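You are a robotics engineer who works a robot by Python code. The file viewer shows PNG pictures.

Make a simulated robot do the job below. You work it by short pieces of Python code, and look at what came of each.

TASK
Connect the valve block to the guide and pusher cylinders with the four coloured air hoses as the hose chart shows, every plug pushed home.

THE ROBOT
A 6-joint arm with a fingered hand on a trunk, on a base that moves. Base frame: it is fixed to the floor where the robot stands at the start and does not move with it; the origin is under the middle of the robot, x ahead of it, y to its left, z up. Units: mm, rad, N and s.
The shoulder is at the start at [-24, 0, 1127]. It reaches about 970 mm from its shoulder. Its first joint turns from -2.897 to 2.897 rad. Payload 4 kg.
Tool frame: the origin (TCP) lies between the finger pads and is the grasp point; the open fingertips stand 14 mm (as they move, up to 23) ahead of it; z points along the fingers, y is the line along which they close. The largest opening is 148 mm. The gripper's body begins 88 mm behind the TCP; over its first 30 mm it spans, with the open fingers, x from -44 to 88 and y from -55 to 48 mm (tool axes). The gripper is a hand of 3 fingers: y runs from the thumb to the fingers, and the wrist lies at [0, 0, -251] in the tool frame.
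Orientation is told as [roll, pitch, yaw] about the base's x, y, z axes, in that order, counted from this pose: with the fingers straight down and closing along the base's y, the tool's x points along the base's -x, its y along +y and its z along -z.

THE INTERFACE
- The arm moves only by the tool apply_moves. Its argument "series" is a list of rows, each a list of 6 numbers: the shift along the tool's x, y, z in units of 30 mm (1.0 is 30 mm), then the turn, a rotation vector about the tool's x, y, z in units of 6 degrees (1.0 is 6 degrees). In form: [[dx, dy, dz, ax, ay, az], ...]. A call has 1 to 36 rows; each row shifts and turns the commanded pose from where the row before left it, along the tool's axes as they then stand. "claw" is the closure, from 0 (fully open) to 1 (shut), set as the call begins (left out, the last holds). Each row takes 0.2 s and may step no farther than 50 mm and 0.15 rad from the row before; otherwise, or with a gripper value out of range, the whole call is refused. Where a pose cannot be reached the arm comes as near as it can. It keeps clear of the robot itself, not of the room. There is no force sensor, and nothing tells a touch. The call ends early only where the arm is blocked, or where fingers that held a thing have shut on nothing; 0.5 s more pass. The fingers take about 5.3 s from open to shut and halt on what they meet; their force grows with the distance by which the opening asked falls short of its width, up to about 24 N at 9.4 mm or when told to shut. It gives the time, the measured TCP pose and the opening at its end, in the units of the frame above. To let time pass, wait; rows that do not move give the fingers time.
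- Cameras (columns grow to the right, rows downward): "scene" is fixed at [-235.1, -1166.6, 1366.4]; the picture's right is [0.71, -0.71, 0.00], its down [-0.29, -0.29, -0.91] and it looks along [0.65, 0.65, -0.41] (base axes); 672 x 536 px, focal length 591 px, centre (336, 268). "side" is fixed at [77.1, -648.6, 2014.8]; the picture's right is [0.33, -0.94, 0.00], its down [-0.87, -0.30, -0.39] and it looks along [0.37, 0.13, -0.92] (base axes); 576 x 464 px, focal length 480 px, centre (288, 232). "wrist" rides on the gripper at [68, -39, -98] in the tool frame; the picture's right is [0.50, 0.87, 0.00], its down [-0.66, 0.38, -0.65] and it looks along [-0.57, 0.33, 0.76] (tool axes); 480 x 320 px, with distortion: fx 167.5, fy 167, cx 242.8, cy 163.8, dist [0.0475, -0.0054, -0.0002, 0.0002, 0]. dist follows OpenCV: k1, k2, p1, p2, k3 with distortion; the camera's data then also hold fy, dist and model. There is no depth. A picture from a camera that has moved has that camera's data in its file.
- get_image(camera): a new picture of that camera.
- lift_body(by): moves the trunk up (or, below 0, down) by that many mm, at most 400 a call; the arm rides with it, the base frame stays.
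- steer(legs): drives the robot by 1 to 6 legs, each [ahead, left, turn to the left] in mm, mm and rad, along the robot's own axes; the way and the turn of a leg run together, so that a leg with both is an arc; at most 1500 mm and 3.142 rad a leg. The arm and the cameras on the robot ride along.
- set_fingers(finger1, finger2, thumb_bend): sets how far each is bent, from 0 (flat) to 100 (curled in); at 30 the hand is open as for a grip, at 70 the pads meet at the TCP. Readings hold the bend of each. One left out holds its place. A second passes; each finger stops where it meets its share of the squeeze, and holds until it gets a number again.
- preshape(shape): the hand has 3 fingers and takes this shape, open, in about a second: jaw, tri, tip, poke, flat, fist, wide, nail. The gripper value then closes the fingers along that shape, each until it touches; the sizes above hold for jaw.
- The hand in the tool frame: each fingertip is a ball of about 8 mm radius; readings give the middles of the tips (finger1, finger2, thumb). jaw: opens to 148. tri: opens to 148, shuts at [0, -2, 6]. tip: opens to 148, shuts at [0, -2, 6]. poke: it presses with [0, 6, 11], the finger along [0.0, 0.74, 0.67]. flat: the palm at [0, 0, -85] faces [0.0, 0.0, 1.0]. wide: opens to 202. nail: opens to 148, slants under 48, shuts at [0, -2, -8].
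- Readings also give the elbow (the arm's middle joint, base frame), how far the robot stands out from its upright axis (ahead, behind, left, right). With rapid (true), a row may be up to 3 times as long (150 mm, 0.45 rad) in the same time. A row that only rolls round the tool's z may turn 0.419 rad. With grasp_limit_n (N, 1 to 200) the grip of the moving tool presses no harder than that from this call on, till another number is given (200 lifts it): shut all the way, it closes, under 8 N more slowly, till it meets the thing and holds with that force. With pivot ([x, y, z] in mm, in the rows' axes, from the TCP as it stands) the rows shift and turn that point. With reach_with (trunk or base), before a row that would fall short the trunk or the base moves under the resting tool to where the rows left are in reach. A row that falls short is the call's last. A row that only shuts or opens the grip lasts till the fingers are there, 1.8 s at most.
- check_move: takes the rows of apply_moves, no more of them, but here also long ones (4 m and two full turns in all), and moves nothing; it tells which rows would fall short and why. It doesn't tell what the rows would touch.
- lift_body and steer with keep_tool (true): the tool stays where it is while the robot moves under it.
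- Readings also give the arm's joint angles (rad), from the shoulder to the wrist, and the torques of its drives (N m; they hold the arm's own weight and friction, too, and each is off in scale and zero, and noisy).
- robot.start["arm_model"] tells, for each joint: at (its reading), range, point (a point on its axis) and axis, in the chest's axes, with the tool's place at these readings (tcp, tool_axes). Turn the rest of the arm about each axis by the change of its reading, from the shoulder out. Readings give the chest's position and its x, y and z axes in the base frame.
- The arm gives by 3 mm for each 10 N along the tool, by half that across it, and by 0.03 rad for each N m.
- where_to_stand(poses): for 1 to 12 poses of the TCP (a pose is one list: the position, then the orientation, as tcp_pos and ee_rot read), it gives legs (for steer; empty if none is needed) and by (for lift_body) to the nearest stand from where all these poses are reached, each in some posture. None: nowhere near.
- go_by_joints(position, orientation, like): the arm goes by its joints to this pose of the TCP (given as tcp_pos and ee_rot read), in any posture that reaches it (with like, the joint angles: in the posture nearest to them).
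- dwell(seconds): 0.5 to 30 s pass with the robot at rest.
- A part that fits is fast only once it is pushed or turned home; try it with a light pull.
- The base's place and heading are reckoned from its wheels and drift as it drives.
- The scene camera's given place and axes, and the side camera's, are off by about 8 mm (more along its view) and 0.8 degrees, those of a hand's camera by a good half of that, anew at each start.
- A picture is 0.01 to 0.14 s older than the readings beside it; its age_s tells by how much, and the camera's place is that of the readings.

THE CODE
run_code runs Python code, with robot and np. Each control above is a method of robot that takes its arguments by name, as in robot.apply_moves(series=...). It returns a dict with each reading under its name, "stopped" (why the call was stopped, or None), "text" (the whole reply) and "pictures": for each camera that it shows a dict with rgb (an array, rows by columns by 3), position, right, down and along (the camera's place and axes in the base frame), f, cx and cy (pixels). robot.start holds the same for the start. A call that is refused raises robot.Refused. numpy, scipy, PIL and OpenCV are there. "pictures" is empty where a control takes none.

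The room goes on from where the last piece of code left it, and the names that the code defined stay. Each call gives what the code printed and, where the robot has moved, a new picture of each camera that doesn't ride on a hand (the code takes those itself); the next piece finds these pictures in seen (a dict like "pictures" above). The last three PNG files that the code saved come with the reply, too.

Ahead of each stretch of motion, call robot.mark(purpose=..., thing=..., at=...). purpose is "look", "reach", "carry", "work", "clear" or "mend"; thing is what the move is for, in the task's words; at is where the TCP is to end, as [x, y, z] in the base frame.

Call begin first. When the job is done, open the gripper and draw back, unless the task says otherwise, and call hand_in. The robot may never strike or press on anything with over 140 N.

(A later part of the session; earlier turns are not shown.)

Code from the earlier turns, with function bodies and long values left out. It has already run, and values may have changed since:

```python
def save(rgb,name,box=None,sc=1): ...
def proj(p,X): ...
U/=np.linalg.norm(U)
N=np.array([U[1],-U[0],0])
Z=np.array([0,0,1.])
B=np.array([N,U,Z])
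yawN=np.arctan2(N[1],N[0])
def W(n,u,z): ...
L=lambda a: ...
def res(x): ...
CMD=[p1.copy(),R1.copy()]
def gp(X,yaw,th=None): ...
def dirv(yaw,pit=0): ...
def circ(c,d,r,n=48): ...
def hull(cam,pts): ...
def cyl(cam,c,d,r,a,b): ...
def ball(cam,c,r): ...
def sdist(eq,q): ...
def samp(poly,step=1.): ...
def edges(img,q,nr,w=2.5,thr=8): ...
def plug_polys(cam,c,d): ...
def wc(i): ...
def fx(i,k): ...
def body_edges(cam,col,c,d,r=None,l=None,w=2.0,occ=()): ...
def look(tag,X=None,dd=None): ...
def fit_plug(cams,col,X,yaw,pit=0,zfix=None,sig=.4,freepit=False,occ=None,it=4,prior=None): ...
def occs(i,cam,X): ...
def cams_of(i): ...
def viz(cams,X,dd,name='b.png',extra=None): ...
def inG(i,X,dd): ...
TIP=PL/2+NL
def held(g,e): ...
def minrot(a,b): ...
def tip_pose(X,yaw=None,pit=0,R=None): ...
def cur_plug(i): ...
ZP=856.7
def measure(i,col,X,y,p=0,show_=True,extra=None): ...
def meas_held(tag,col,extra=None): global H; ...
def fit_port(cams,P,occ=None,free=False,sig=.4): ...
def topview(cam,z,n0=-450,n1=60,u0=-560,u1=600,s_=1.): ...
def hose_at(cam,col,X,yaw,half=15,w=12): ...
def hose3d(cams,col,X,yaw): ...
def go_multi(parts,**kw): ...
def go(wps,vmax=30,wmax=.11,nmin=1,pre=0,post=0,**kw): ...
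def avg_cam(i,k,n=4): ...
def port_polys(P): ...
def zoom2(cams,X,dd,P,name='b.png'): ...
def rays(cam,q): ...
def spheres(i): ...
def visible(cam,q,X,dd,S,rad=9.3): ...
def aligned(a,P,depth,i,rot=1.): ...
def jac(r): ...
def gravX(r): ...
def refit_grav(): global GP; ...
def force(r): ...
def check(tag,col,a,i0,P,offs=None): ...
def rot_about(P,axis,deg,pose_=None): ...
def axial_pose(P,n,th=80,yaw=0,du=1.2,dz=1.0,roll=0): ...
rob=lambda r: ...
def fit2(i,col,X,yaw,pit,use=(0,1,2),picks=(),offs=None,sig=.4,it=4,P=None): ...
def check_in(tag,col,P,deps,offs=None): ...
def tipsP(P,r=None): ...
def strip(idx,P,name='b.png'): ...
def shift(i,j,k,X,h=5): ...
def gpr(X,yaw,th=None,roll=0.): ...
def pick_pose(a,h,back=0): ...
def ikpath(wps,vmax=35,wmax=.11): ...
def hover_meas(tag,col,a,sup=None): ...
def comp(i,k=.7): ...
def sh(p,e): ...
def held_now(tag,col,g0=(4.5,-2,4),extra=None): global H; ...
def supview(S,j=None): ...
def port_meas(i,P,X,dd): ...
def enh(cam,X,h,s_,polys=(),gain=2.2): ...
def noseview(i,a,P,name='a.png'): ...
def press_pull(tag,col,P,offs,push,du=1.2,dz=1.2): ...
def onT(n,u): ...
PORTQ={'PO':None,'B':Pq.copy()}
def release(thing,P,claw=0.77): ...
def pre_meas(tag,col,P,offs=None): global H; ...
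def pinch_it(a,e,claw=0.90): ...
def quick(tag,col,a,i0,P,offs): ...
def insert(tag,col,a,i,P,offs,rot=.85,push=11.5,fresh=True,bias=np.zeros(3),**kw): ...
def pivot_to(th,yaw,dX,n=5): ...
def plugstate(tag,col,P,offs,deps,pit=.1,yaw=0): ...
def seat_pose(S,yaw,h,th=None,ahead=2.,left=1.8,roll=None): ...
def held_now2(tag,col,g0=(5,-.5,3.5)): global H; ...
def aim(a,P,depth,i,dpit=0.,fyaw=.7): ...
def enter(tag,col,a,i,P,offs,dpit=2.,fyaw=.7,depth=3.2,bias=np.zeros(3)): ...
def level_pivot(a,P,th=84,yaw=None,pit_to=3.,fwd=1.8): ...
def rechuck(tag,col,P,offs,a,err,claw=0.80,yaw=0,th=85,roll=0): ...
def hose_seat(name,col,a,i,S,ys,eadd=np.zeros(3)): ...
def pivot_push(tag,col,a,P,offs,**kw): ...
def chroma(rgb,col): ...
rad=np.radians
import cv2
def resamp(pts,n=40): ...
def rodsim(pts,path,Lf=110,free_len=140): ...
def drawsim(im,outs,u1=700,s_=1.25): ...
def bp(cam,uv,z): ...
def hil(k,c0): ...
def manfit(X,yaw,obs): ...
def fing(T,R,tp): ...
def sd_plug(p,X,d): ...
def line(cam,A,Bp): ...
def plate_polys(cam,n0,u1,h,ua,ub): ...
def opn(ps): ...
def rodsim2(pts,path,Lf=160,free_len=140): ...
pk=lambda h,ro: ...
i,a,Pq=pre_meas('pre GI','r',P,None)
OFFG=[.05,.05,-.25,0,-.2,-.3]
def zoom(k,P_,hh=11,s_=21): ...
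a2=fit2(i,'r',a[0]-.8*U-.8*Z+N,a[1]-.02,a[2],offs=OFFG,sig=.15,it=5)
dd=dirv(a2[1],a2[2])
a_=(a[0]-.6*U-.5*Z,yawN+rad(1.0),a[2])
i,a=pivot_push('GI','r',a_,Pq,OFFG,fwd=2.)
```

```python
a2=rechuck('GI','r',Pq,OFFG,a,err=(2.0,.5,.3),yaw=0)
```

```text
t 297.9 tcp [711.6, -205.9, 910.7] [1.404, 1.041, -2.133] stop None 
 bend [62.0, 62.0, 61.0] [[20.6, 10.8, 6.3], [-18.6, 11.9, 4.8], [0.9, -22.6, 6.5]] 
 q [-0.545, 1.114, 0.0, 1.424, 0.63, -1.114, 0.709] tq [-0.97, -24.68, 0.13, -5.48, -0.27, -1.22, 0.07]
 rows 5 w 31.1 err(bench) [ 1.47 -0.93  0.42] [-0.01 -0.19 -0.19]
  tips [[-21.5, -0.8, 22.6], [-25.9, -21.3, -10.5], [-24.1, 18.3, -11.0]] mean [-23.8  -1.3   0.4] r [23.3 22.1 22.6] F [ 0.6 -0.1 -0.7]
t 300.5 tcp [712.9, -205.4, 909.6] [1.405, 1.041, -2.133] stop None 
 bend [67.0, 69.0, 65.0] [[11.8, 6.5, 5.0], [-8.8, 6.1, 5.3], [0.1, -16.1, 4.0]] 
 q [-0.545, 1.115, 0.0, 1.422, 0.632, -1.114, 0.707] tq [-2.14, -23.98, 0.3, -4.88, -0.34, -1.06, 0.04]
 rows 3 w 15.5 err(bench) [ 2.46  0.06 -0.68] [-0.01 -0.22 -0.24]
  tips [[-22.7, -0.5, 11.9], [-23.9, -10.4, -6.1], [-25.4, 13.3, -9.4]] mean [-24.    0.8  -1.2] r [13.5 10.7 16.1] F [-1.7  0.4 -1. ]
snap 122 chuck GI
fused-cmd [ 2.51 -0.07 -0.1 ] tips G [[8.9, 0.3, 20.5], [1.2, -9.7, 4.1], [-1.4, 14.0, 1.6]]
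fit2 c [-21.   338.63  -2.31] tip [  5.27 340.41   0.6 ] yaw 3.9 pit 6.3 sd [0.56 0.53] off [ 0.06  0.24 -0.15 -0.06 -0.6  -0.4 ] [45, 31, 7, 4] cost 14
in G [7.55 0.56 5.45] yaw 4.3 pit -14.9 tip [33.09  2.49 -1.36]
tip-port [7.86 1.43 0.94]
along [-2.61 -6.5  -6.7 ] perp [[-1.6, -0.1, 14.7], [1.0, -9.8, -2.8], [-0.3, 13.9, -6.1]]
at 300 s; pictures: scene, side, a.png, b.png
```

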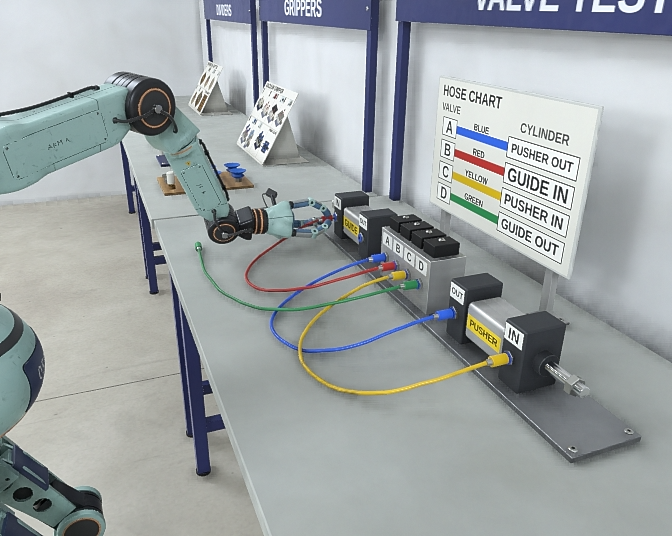

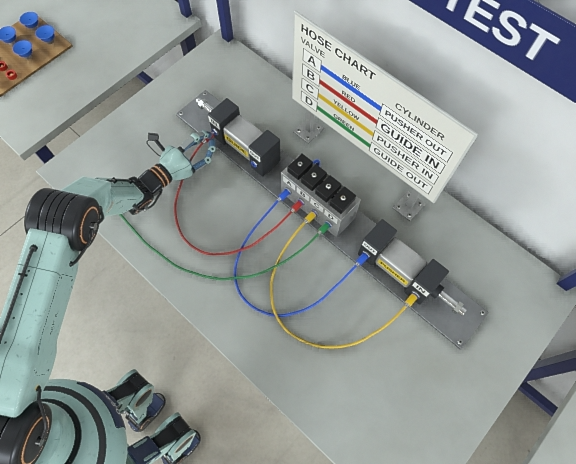

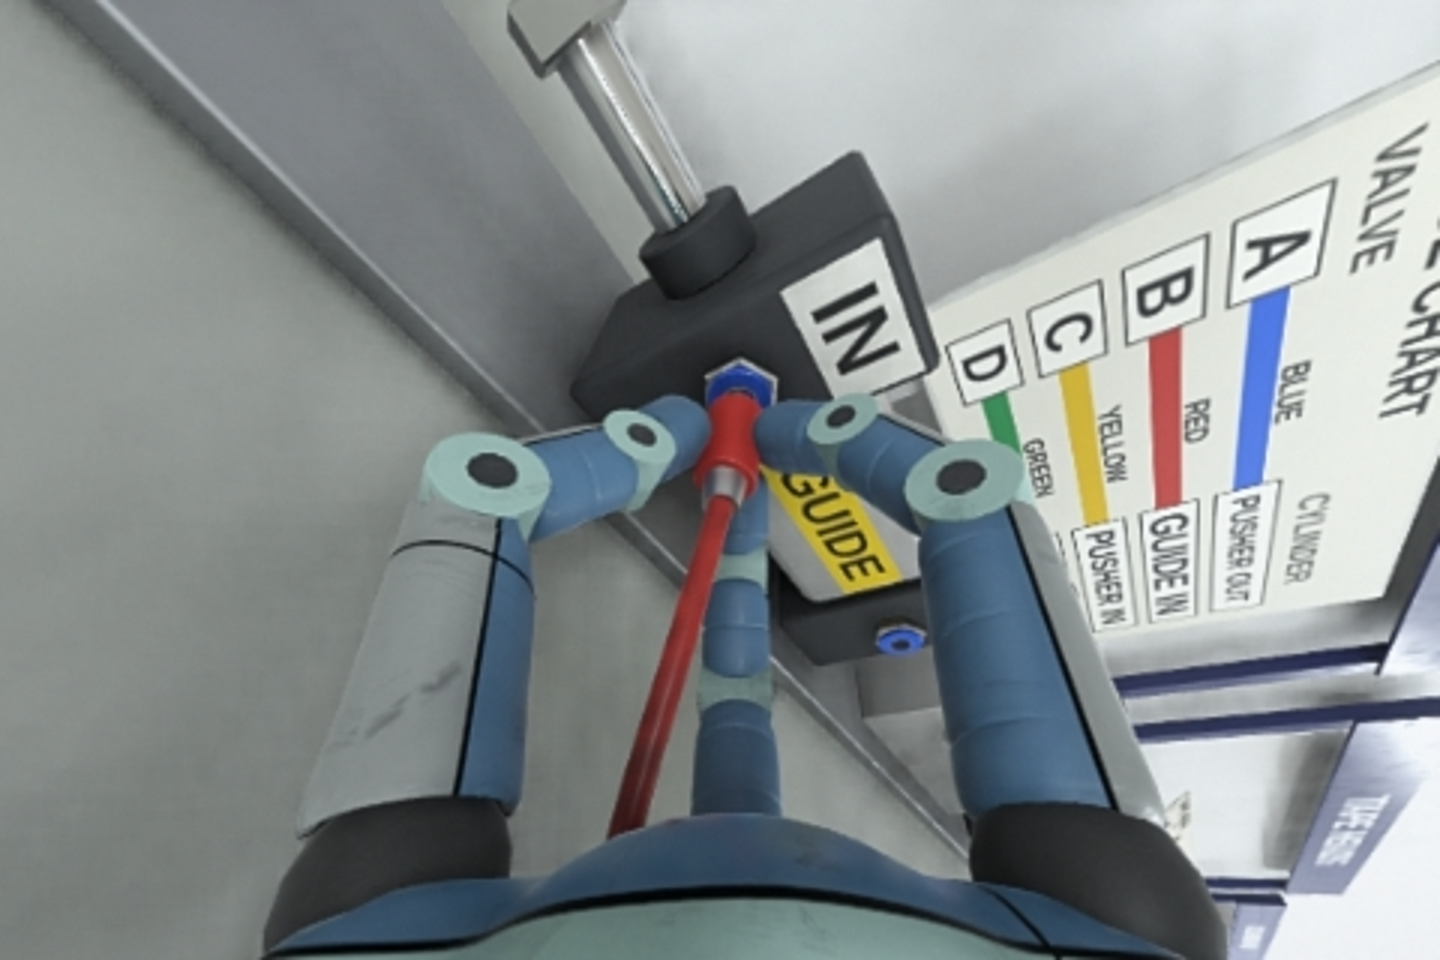

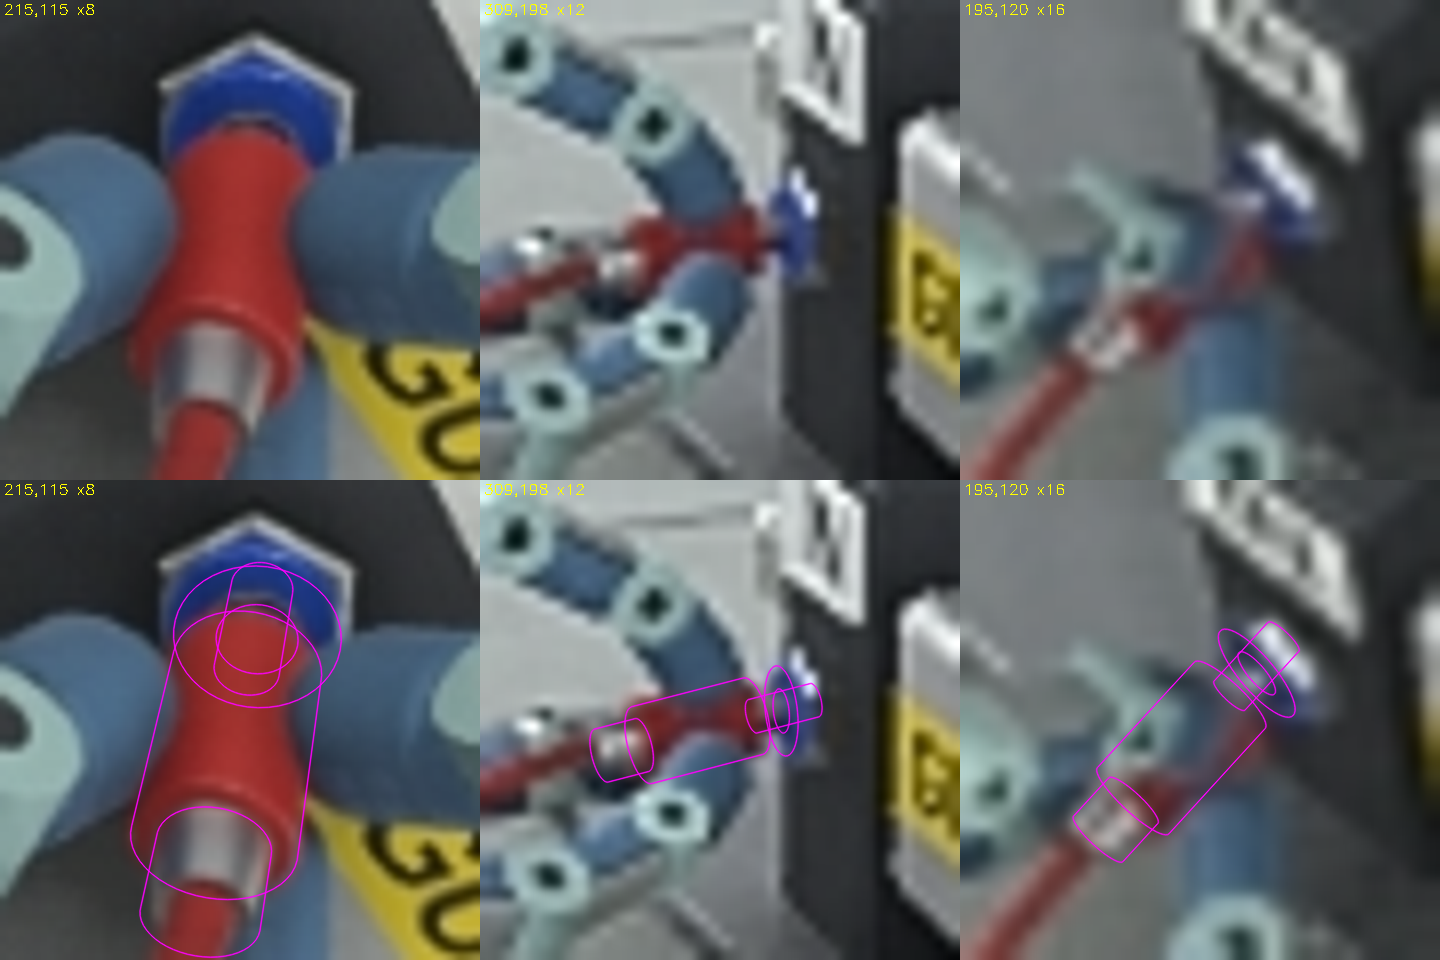

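```python
press_pull('GI','r',Pq,OFFG,17.0,du=1.0,dz=1.9)
```

```text
t 301.7 tcp [722.1, -209.9, 911.7] [1.401, 1.041, -2.138] stop None 
 bend [68.0, 70.0, 65.0] [[10.1, 6.5, 3.6], [-7.7, 5.9, 4.3], [-0.4, -15.4, 4.5]] 
 q [-0.536, 1.129, 0.0, 1.375, 0.634, -1.08, 0.688] tq [1.12, -27.91, 0.36, -10.07, -1.13, -1.07, 0.05]
 rows 4 w 16.0 err(bench) [-4.3  -1.36 -0.48] [ 0.01 -0.1  -0.33]
  tips [[-13.9, -1.7, 12.6], [-14.6, -10.1, -3.1], [-14.7, 12.0, -7.4]] mean [-14.4   0.    0.7] r [12.   9.7 15.4] F [16.3  3.5 -1.2]
snap 123 press GI
fused-cmd [-4.42 -0.56 -0.66] tips G [[7.0, -0.6, 19.7], [0.7, -9.0, 5.3], [-1.0, 13.1, 1.3]]
fit2 c [-14.33 338.46  -1.62] tip [ 12.1  339.33   0.09] yaw 1.9 pit 3.7 sd [0.52 0.56] off [-0.36  1.79  0.11 -0.08 -0.34 -0.44] [44, 32, 4, 1] cost 15
  tip-port [14.69  0.36  0.43]
tips [[-14.1, -0.9, 12.5], [-14.7, -9.3, -3.3], [-14.8, 12.8, -7.6]]
t 302.7 tcp [720.3, -209.1, 911.7] [1.399, 1.041, -2.141] stop None 
 bend [68.0, 69.0, 65.0] [[10.8, 7.5, 4.8], [-8.2, 5.1, 5.3], [0.2, -16.0, 4.9]] 
 q [-0.539, 1.119, 0.0, 1.398, 0.634, -1.091, 0.695] tq [-3.78, -24.28, 0.25, -4.81, -0.45, -1.18, 0.01]
 rows 3 w 14.5 err(bench) [ 5.14 -1.35 -0.48] [ 0.01 -0.04 -0.4 ]
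  tips [[-14.6, -2.3, 13.6], [-15.7, -9.7, -4.0], [-16.2, 12.8, -7.2]] mean [-15.5   0.3   0.8] r [13.1  9.7 16. ] F [-4.7  0.8 -0. ]
snap 124 pull GI
fused-cmd [ 5.43 -1.02 -0.49] tips G [[8.5, -1.1, 20.2], [1.2, -8.5, 4.1], [-0.6, 14.0, 1.4]]
fit2 c [-13.92 338.62  -1.32] tip [ 12.55 339.23  -0.05] yaw 1.3 pit 2.7 sd [0.52 0.51] off [-0.17  1.44  0.28 -0.09 -0.32 -0.43] [44, 33, 5, 1] cost 17
  tip-port [15.14  0.26  0.28]
tips [[-14.3, -1.9, 13.6], [-15.4, -9.3, -4.0], [-15.9, 13.1, -7.2]]
shift px [ 0.01 -0.14] along N mm 0.06369613474689235
at 303 s; pictures: scene, side, a.png, b.png, c.png
```

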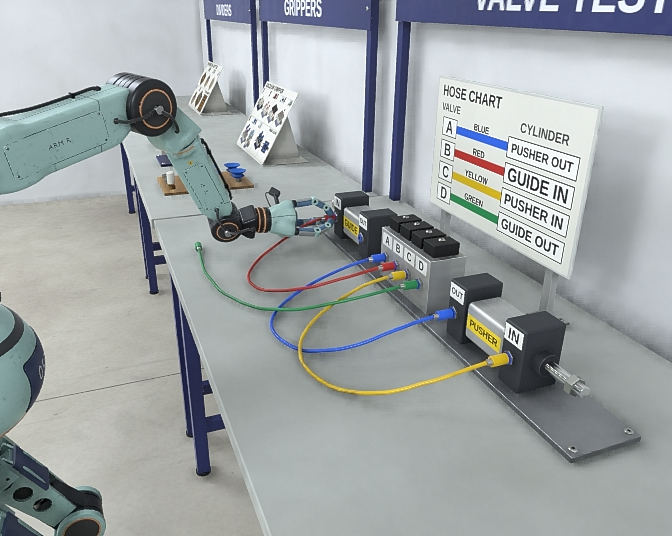

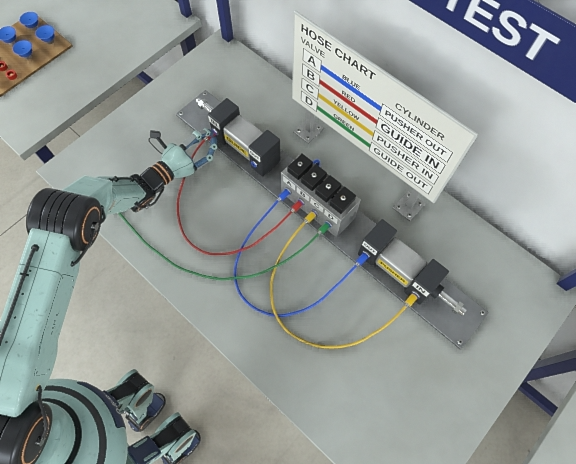

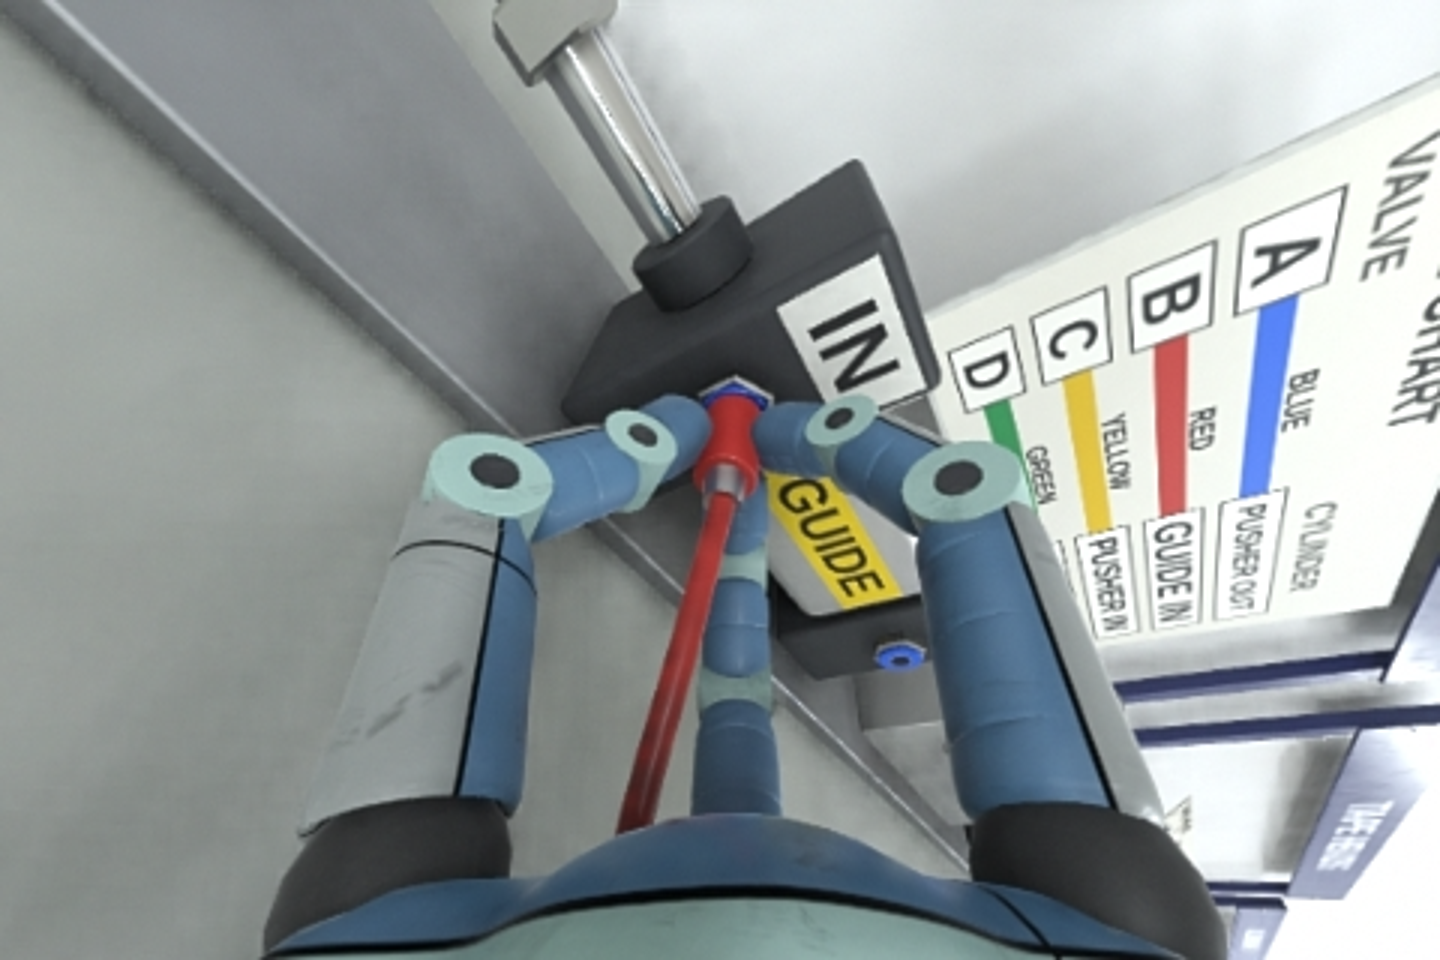

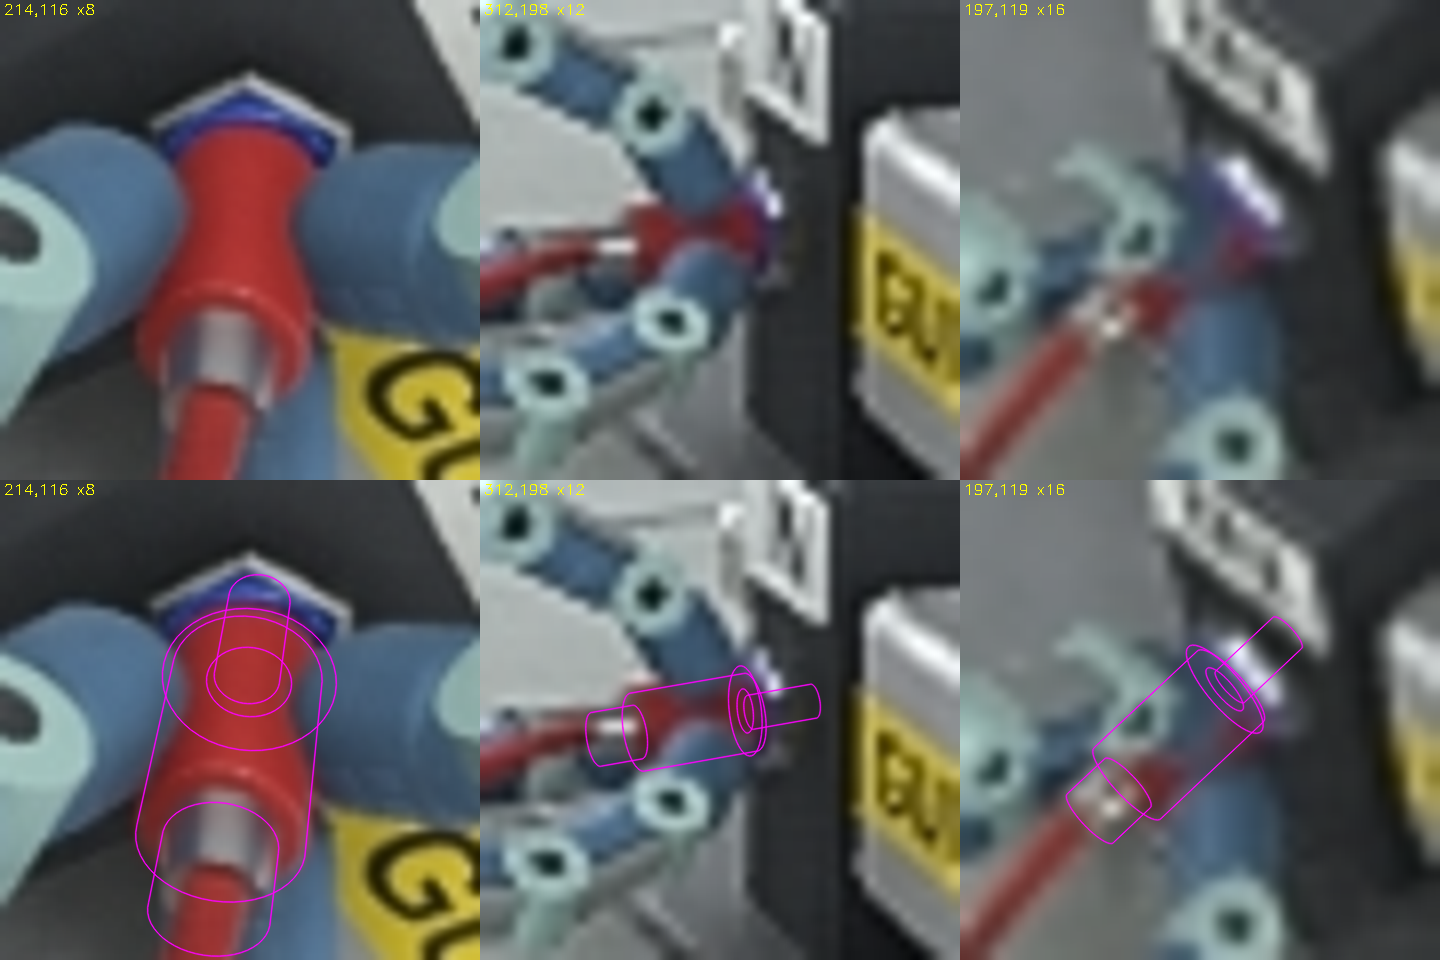

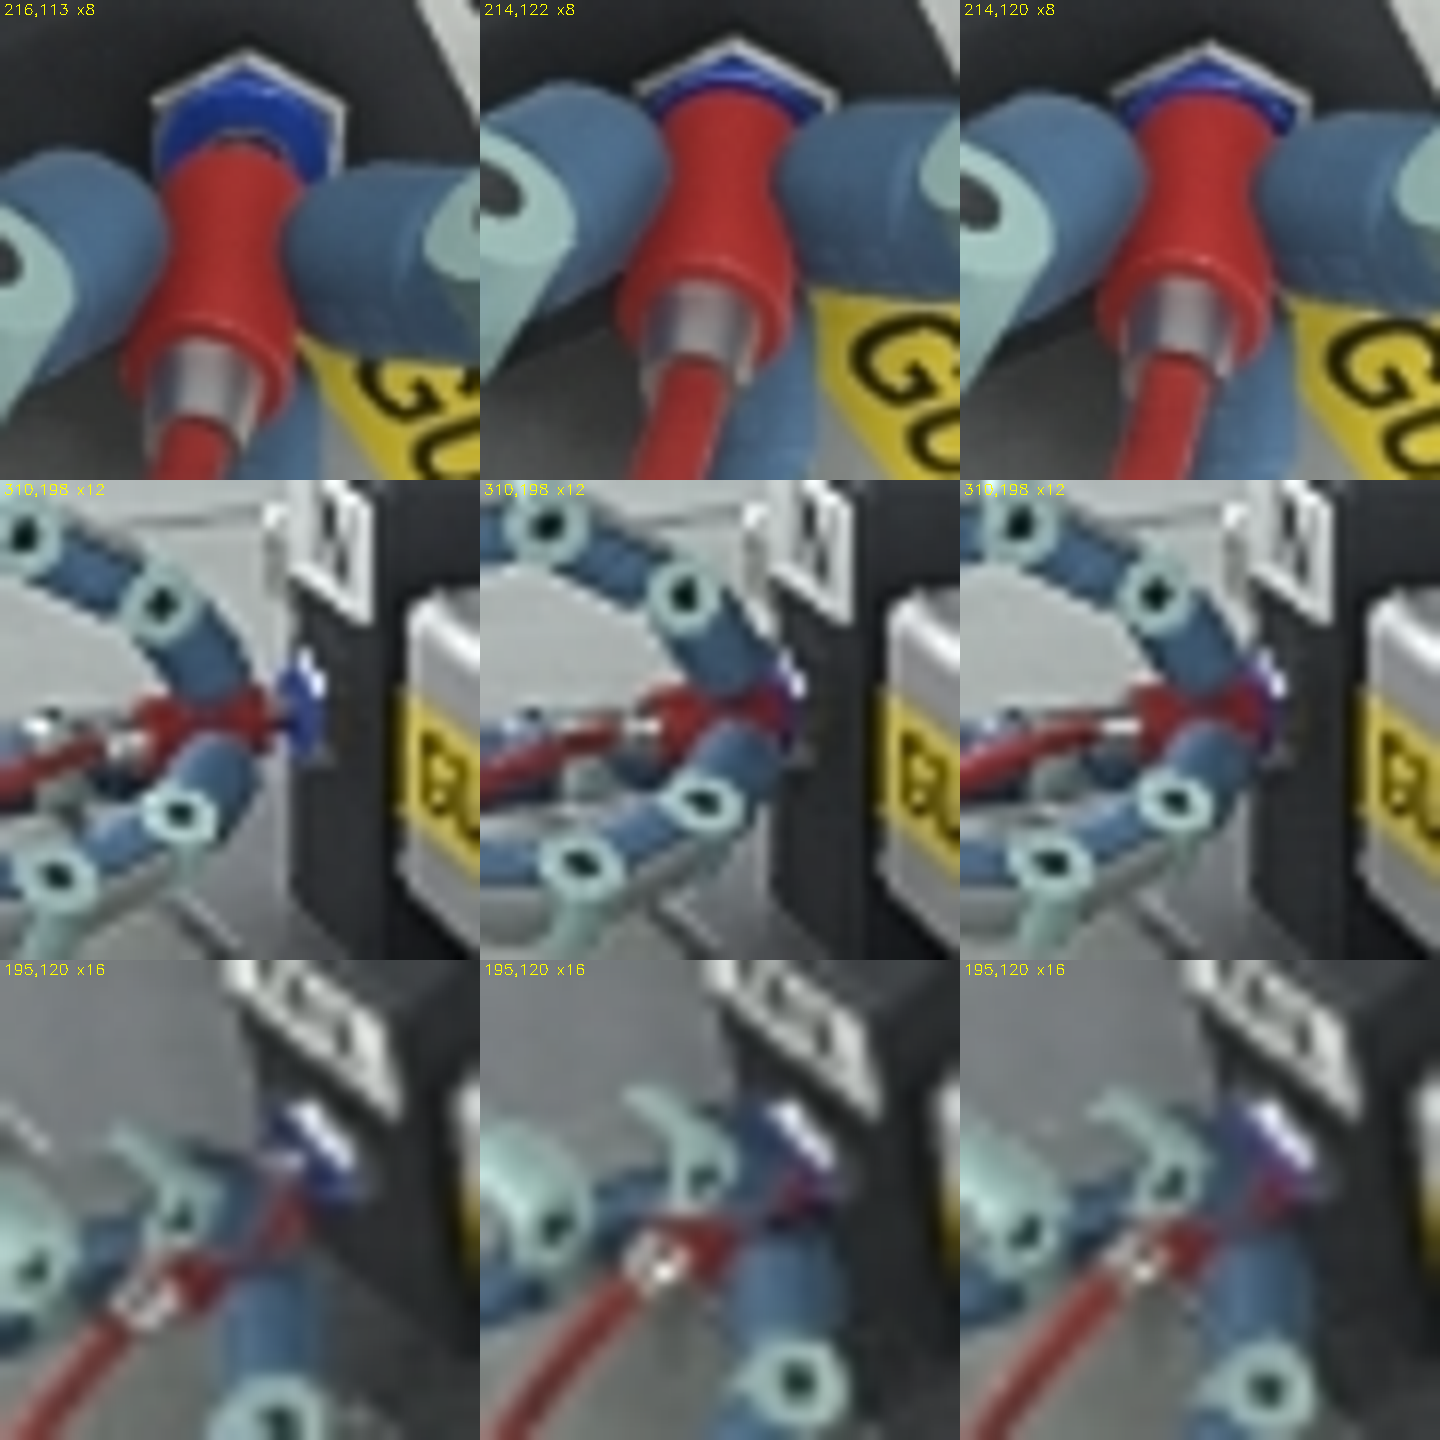

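```python
go([(CMD[0]-3*N,CMD[1])],nmin=2);tipsP(Pq)
i,a=check_in('pull2 GI','r',Pq,[14],OFFG);shift(123,i,1,Pq-29*N,3)
sd=fx(119,'side');save(topview(fx(i,'side'),ZP,u0=-450,u1=700,s_=1.25),'a.png')
gL=fit_plug([sd],'g',onT(-328,395),yawN+rad(87),zfix=ZP)
```

```text
t 303.4 tcp [720.0, -207.9, 912.2] [1.397, 1.042, -2.143] stop None 
 bend [68.0, 69.0, 65.0] [[10.8, 7.5, 4.8], [-8.0, 6.0, 4.5], [0.2, -16.0, 4.9]] 
 q [-0.541, 1.117, 0.0, 1.401, 0.637, -1.094, 0.695] tq [-5.91, -23.58, 0.26, -3.97, -0.73, -1.04, 0.02]
 rows 2 w 14.2 err(bench) [ 7.38 -0.37  0.02] [ 0.08  0.   -0.42]
  tips [[-15.4, -1.3, 14.1], [-17.2, -9.4, -2.8], [-17.0, 13.8, -6.7]] mean [-16.5   1.    1.5] r [13.1 10.  16. ] F [-8.7  2.2  0.2]
snap 125 pull2 GI
fused-cmd [ 7.61 -0.35  0.13] tips G [[8.5, -1.1, 20.2], [0.8, -9.2, 5.0], [-0.6, 14.0, 1.4]]
fit2 c [-14.15 338.89  -0.89] tip [ 12.34 339.16  -0.19] yaw 0.6 pit 1.5 sd [0.5  0.51] off [-0.17  1.64  0.24 -0.28 -0.27 -0.64] [43, 34, 6, 3] cost 24
  tip-port [14.93  0.19  0.14]
tips [[-15.1, -1.3, 14.2], [-17.0, -9.4, -2.7], [-16.7, 13.8, -6.6]]
shift px [-0.03 -0.36] along N mm 0.02097926431061298
plug [462.62 -38.73 856.7 ] [-327.58  389.99  -54.34] yaw 84.3405878007237 pit -3.535809129738079e-06 off [-0.   -0.01] [15]
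at 303 s; pictures: scene, side, b.png, a.png
```

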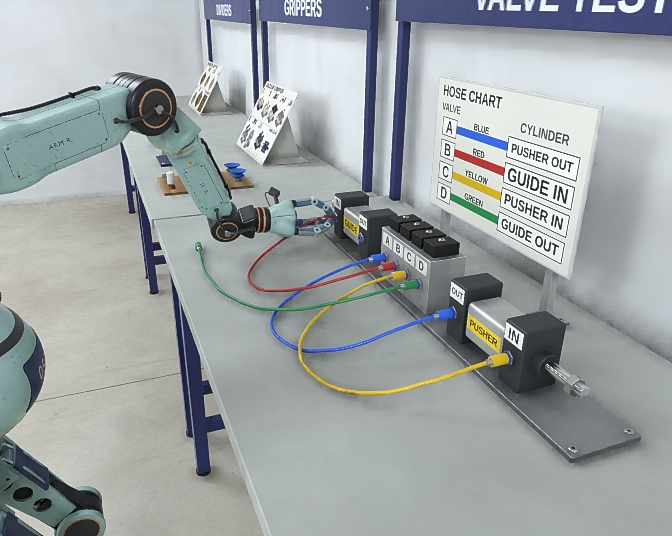

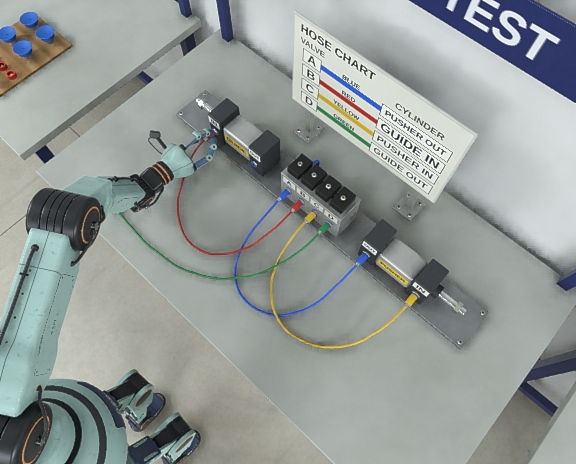

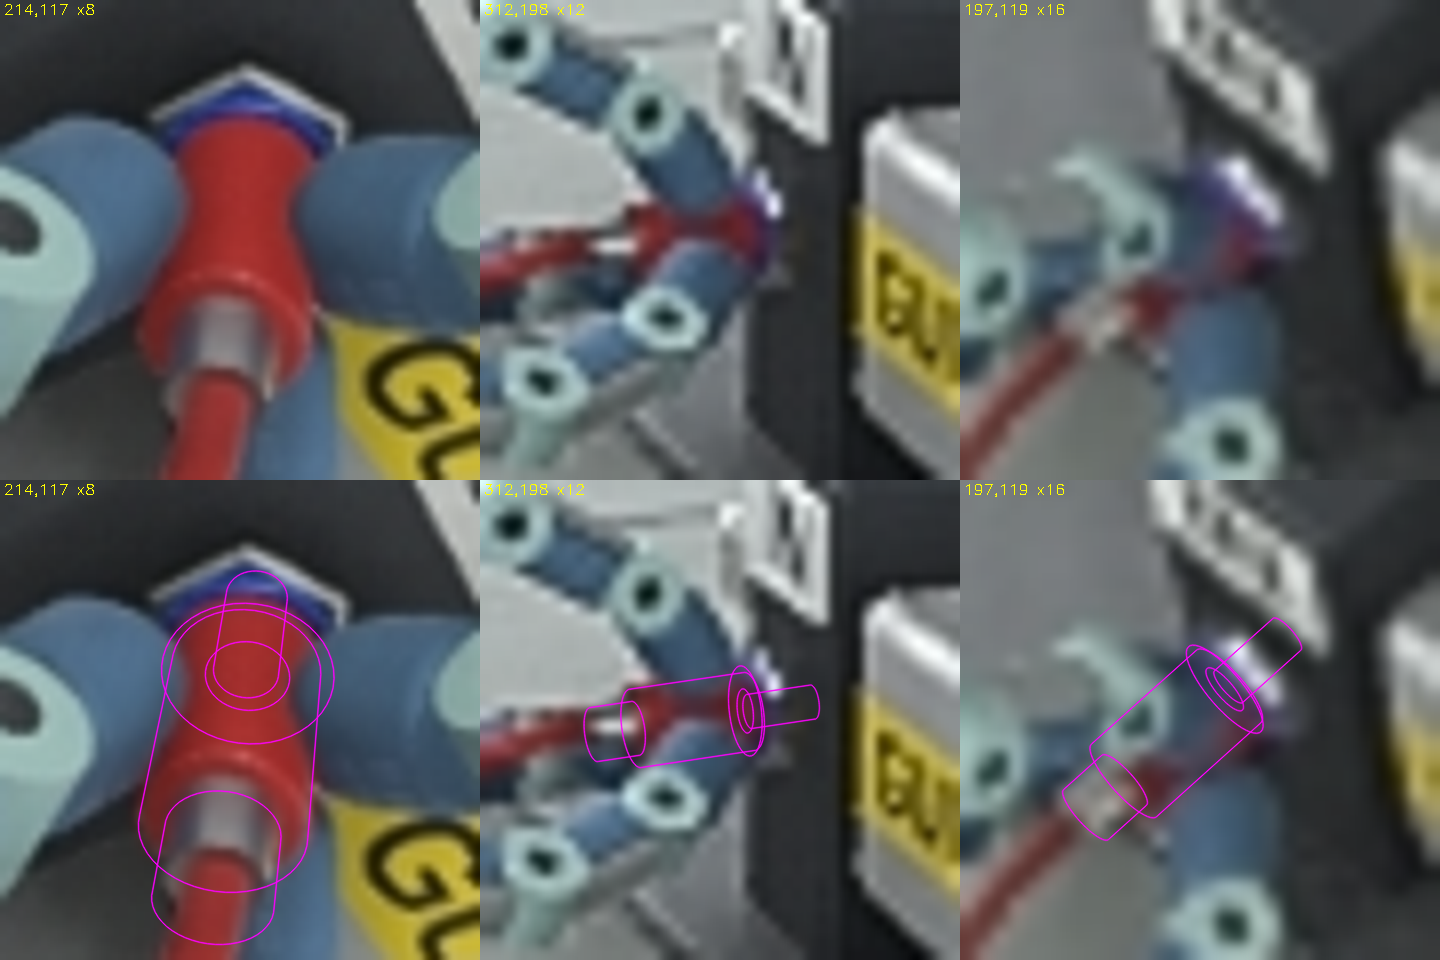

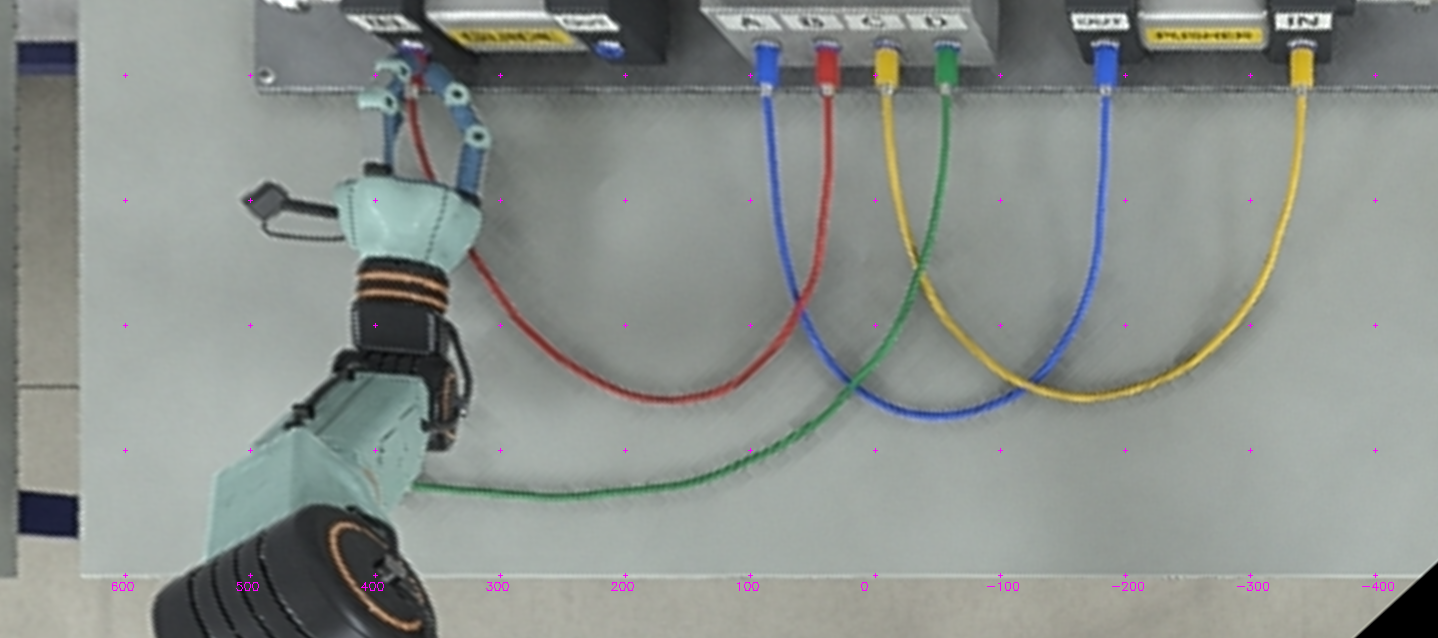

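```python
green=[(-14,-69),(-60,-67),(-120,-57),(-170,-37),(-220,-6),(-260,32),(-305,100),(-330,170),(-337,260),(-333,330),(-328,395)]
tv=topview(fx(i,'side'),ZP,u0=-450,u1=700,s_=1.25)
o1=rodsim2(green,[(-280,380,None),(-230,335,None),(-205,300,None),(-180,298,None),(-110,240,None),(-40,187.5,None)])
save(drawsim(tv,o1),'a.png')
o2=rodsim2(green,[(-280,375,62),(-235,330,35),(-212,296,15),(-182,298,8),(-110,240,8),(-40,187.5,0)])
save(drawsim(tv,o2),'b.png')
# red hose in 3D near the rest
for n_,u_,y_ in [(-160,312,30),(-180,297,36),(-200,282,42),(-220,260,52)]:
    for c in (fx(119,'side'),fx(i,'side'),fx(i,'scene')): hose_at(c,'r',onT(n_,u_),yawN+rad(y_),half=9,w=45)
    print()
```

```text
len 657.1725268811099
[-280.  380.] yaw 59 curv -0.8 pull -12 side -54
[-230.  335.] yaw 31 curv -1.2 pull -26 side -77
[-205.  300.] yaw 15 curv -1.4 pull -19 side -87
[-180.  298.] yaw 21 curv -0.9 pull 36 side -54
[-110.  240.] yaw 2 curv -0.8 pull 52 side -52
[-40.  187.5] yaw -8 curv -0.6 pull 74 side -39
len 657.1725268811099
[-280.  375.] yaw 62 curv 0.7 pull -50 side -68
[-235.  330.] yaw 35 curv -0.2 pull -41 side -84
[-212.  296.] yaw 15 curv -1.9 pull -14 side -81
[-182.  298.] yaw 8 curv -6.0 pull 58 side 12
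[-110.  240.] yaw 8 curv 1.1 pull 37 side -73
[-40.  187.5] yaw -0 curv 1.4 pull 66 side -59
hose [-165.02  320.69  -59.14] yaw 30.6 width 8.6
hose [-164.91  320.51  -59.14] yaw 77.0 width 12.0
hose [-170.47  330.13  -59.14] yaw 47.5 width 11.4

hose [-187.26  307.    -59.14] yaw 33.3 width 8.5
hose [-181.11  298.52  -59.14] yaw 36.4 width 8.7
hose [-188.94  309.31  -59.14] yaw 49.9 width 10.9

hose [-208.23  291.14  -59.14] yaw 41.4 width 8.3
hose [-200.54  282.6   -59.14] yaw 43.7 width 8.3
hose [-205.54  288.15  -59.14] yaw 52.9 width 10.0

hose [-229.56  267.47  -59.14] yaw 52.2 width 8.3
hose [-220.72  260.56  -59.14] yaw 52.0 width 8.4
hose [-223.49  262.73  -59.14] yaw 57.2 width 8.9
at 303 s; pictures: a.png, b.png
```

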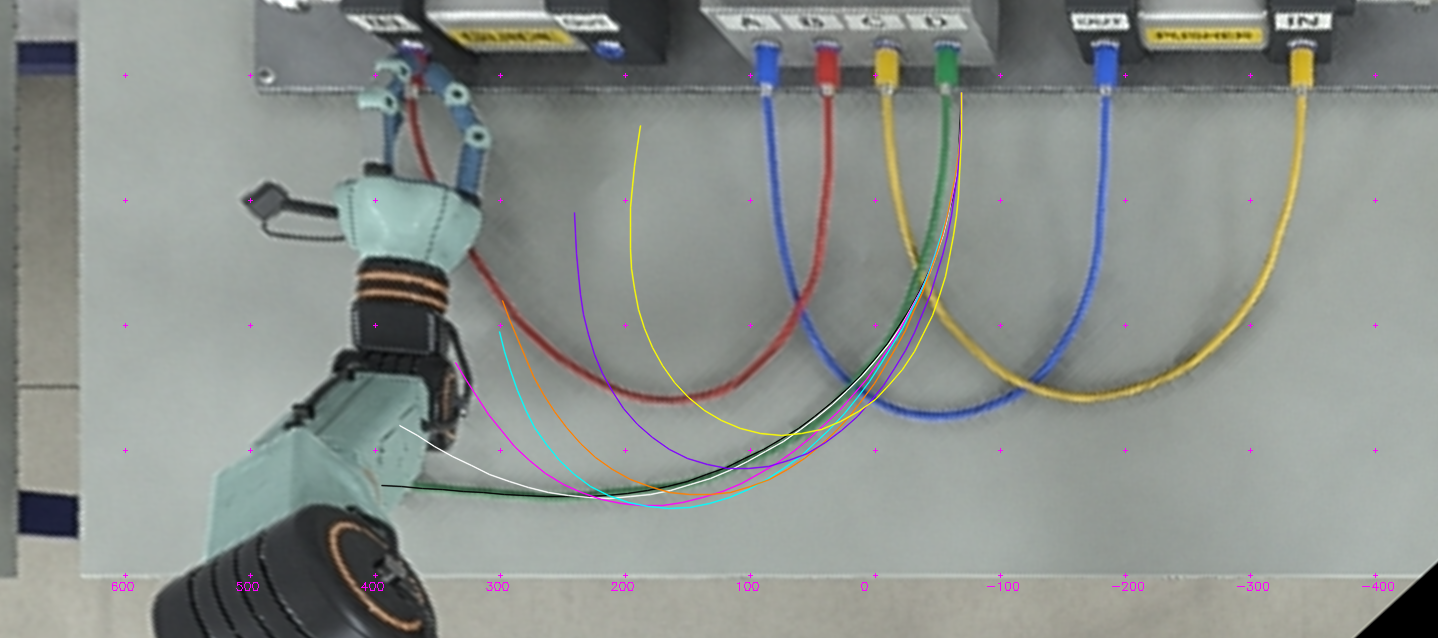

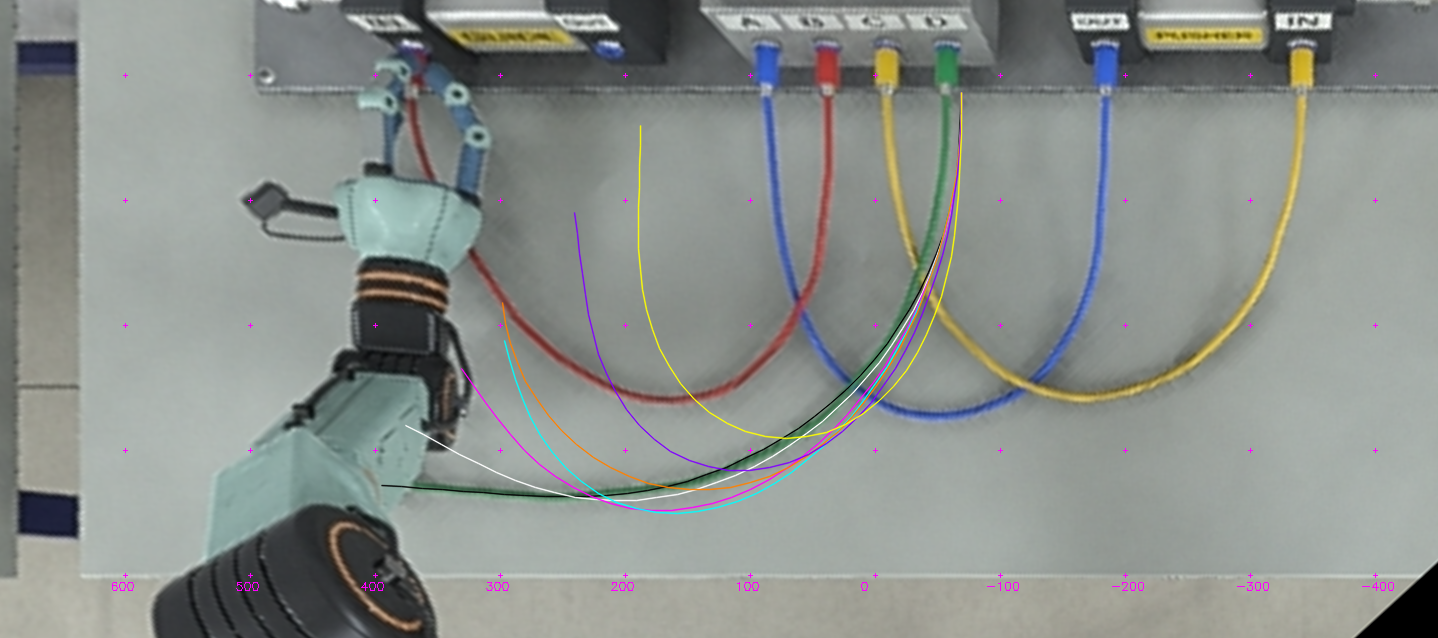

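```python
gL=(onT(-328,395),yawN+rad(85),0.)
wl=[gpr(Pq-30*N+16*Z,yawN,81),gpr(Pq-62*N+50*Z,yawN+rad(4),72)]
wr=[gpr(W(-190,372,28),yawN+rad(42),62,3),gpr(gL[0]-9*dirv(gL[1])+25*Z-2*N,gL[1],55,5)]
ikpath(wl+wr+[gpr(onT(-280,378),yawN+rad(59),55,4),gpr(onT(-230,320),yawN+rad(26),55,4),gpr(onT(-205,278),yawN+rad(17),55,4)])
CMD[0]=CMD[0]+1.5*N-1.5*N
w1=release('red hose plug',Pq,claw=0.80)
go(wl,vmax=25)
robot.mark(purpose='reach',thing='green hose plug',at=L(pick_pose(gL,0)[0]))
go(wr,vmax=36,wmax=.115,claw=0.775)
i,gL=hover_meas('hover gL','g',gL)
for n_,u_,y_ in [(-180,297,36),(-200,282,42),(-220,260,52)]:
    for c in (fx(i,'side'),fx(i,'scene')): hose_at(c,'r',onT(n_,u_),yawN+rad(y_),half=9,w=35)
save(topview(fx(i,'side'),ZP,u0=-450,u1=700,s_=1.25),'c.png')
```

```text
rows 33 err 0.0 min [-0.56  0.62  0.    1.48 -1.35 -1.06  0.64] max [-0.33  1.05  0.    2.17  0.68 -0.72  1.47] step [0.03 0.07 0.   0.06 0.19 0.06 0.1 ]
t 304.4 tcp [718.9, -205.1, 912.0] [1.4, 1.041, -2.137] stop None 
 bend [62.0, 62.0, 62.0] [[19.8, 10.9, 5.8], [-20.1, 11.8, 4.7], [0.7, -23.2, 6.7]] 
 q [-0.543, 1.121, 0.0, 1.396, 0.635, -1.093, 0.693] tq [-0.9, -25.12, 0.14, -5.37, -0.31, -1.11, 0.06]
 rows 3 w 31.7 err(bench) [ 1.25  1.75 -0.18] [ 0.01 -0.07 -0.22]
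  tips [[-15.7, 2.4, 23.3], [-19.8, -18.3, -10.6], [-17.6, 22.4, -10.2]] mean [-17.7   2.2   0.8] r [22.6 23.3 23.2] F [ 0.7  0.1 -1. ]
t 305.7 tcp [681.0, -190.1, 970.8] [0.999, 0.966, -2.405] stop None 
 bend [62.0, 62.0, 62.0] [[19.8, 10.9, 5.8], [-20.1, 11.2, 5.7], [0.7, -23.2, 6.7]] 
 q [-0.557, 0.81, 0.0, 1.669, 0.693, -0.831, 0.625] tq [-1.07, -22.63, 0.35, -6.19, -0.18, -0.98, 0.01]
 rows 4 w 30.9 err(bench) [ 0.84  0.64 -0.13] [-0.15 -0.09 -0.1 ]
t 309.3 tcp [460.8, -42.3, 892.7] [0.533, 0.845, -1.355] stop None 
 bend [61.0, 61.0, 61.0] [[21.7, 12.4, 5.3], [-20.8, 11.5, 6.6], [0.2, -25.2, 6.2]] 
 q [-0.323, 0.702, 0.0, 2.005, -1.445, -0.845, 1.52] tq [-0.34, -19.59, 0.06, -4.1, 0.24, -0.96, 0.09]
 rows 16 w 34.4 err(bench) [ 2.04 -0.09  0.39] [-0.03 -0.3  -0.43]
snap 126 hover gL
fused-cmd [ 1.84  0.3  -0.07]
plug [464.34 -34.35 856.69] [-327.77  394.69  -54.35] yaw 84.86691236553118 pit -0.0008747923110307447 off [ 0.02  0.1  -0.28 -1.41  0.    0.  ] [40, 12, 0]
hose [-186.56  306.03  -59.14] yaw 39.0 width 8.4
hose [-195.4   318.19  -59.14] yaw 55.4 width 10.0
hose [-205.39  287.98  -59.14] yaw 49.1 width 8.3
hose [-210.69  293.87  -59.14] yaw 59.1 width 9.2
hose [-223.86  263.02  -59.14] yaw 57.5 width 8.1
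hose [-226.65  265.2   -59.14] yaw 63.6 width 8.1
at 309 s; pictures: scene, side, b.png, a.png, c.png
```

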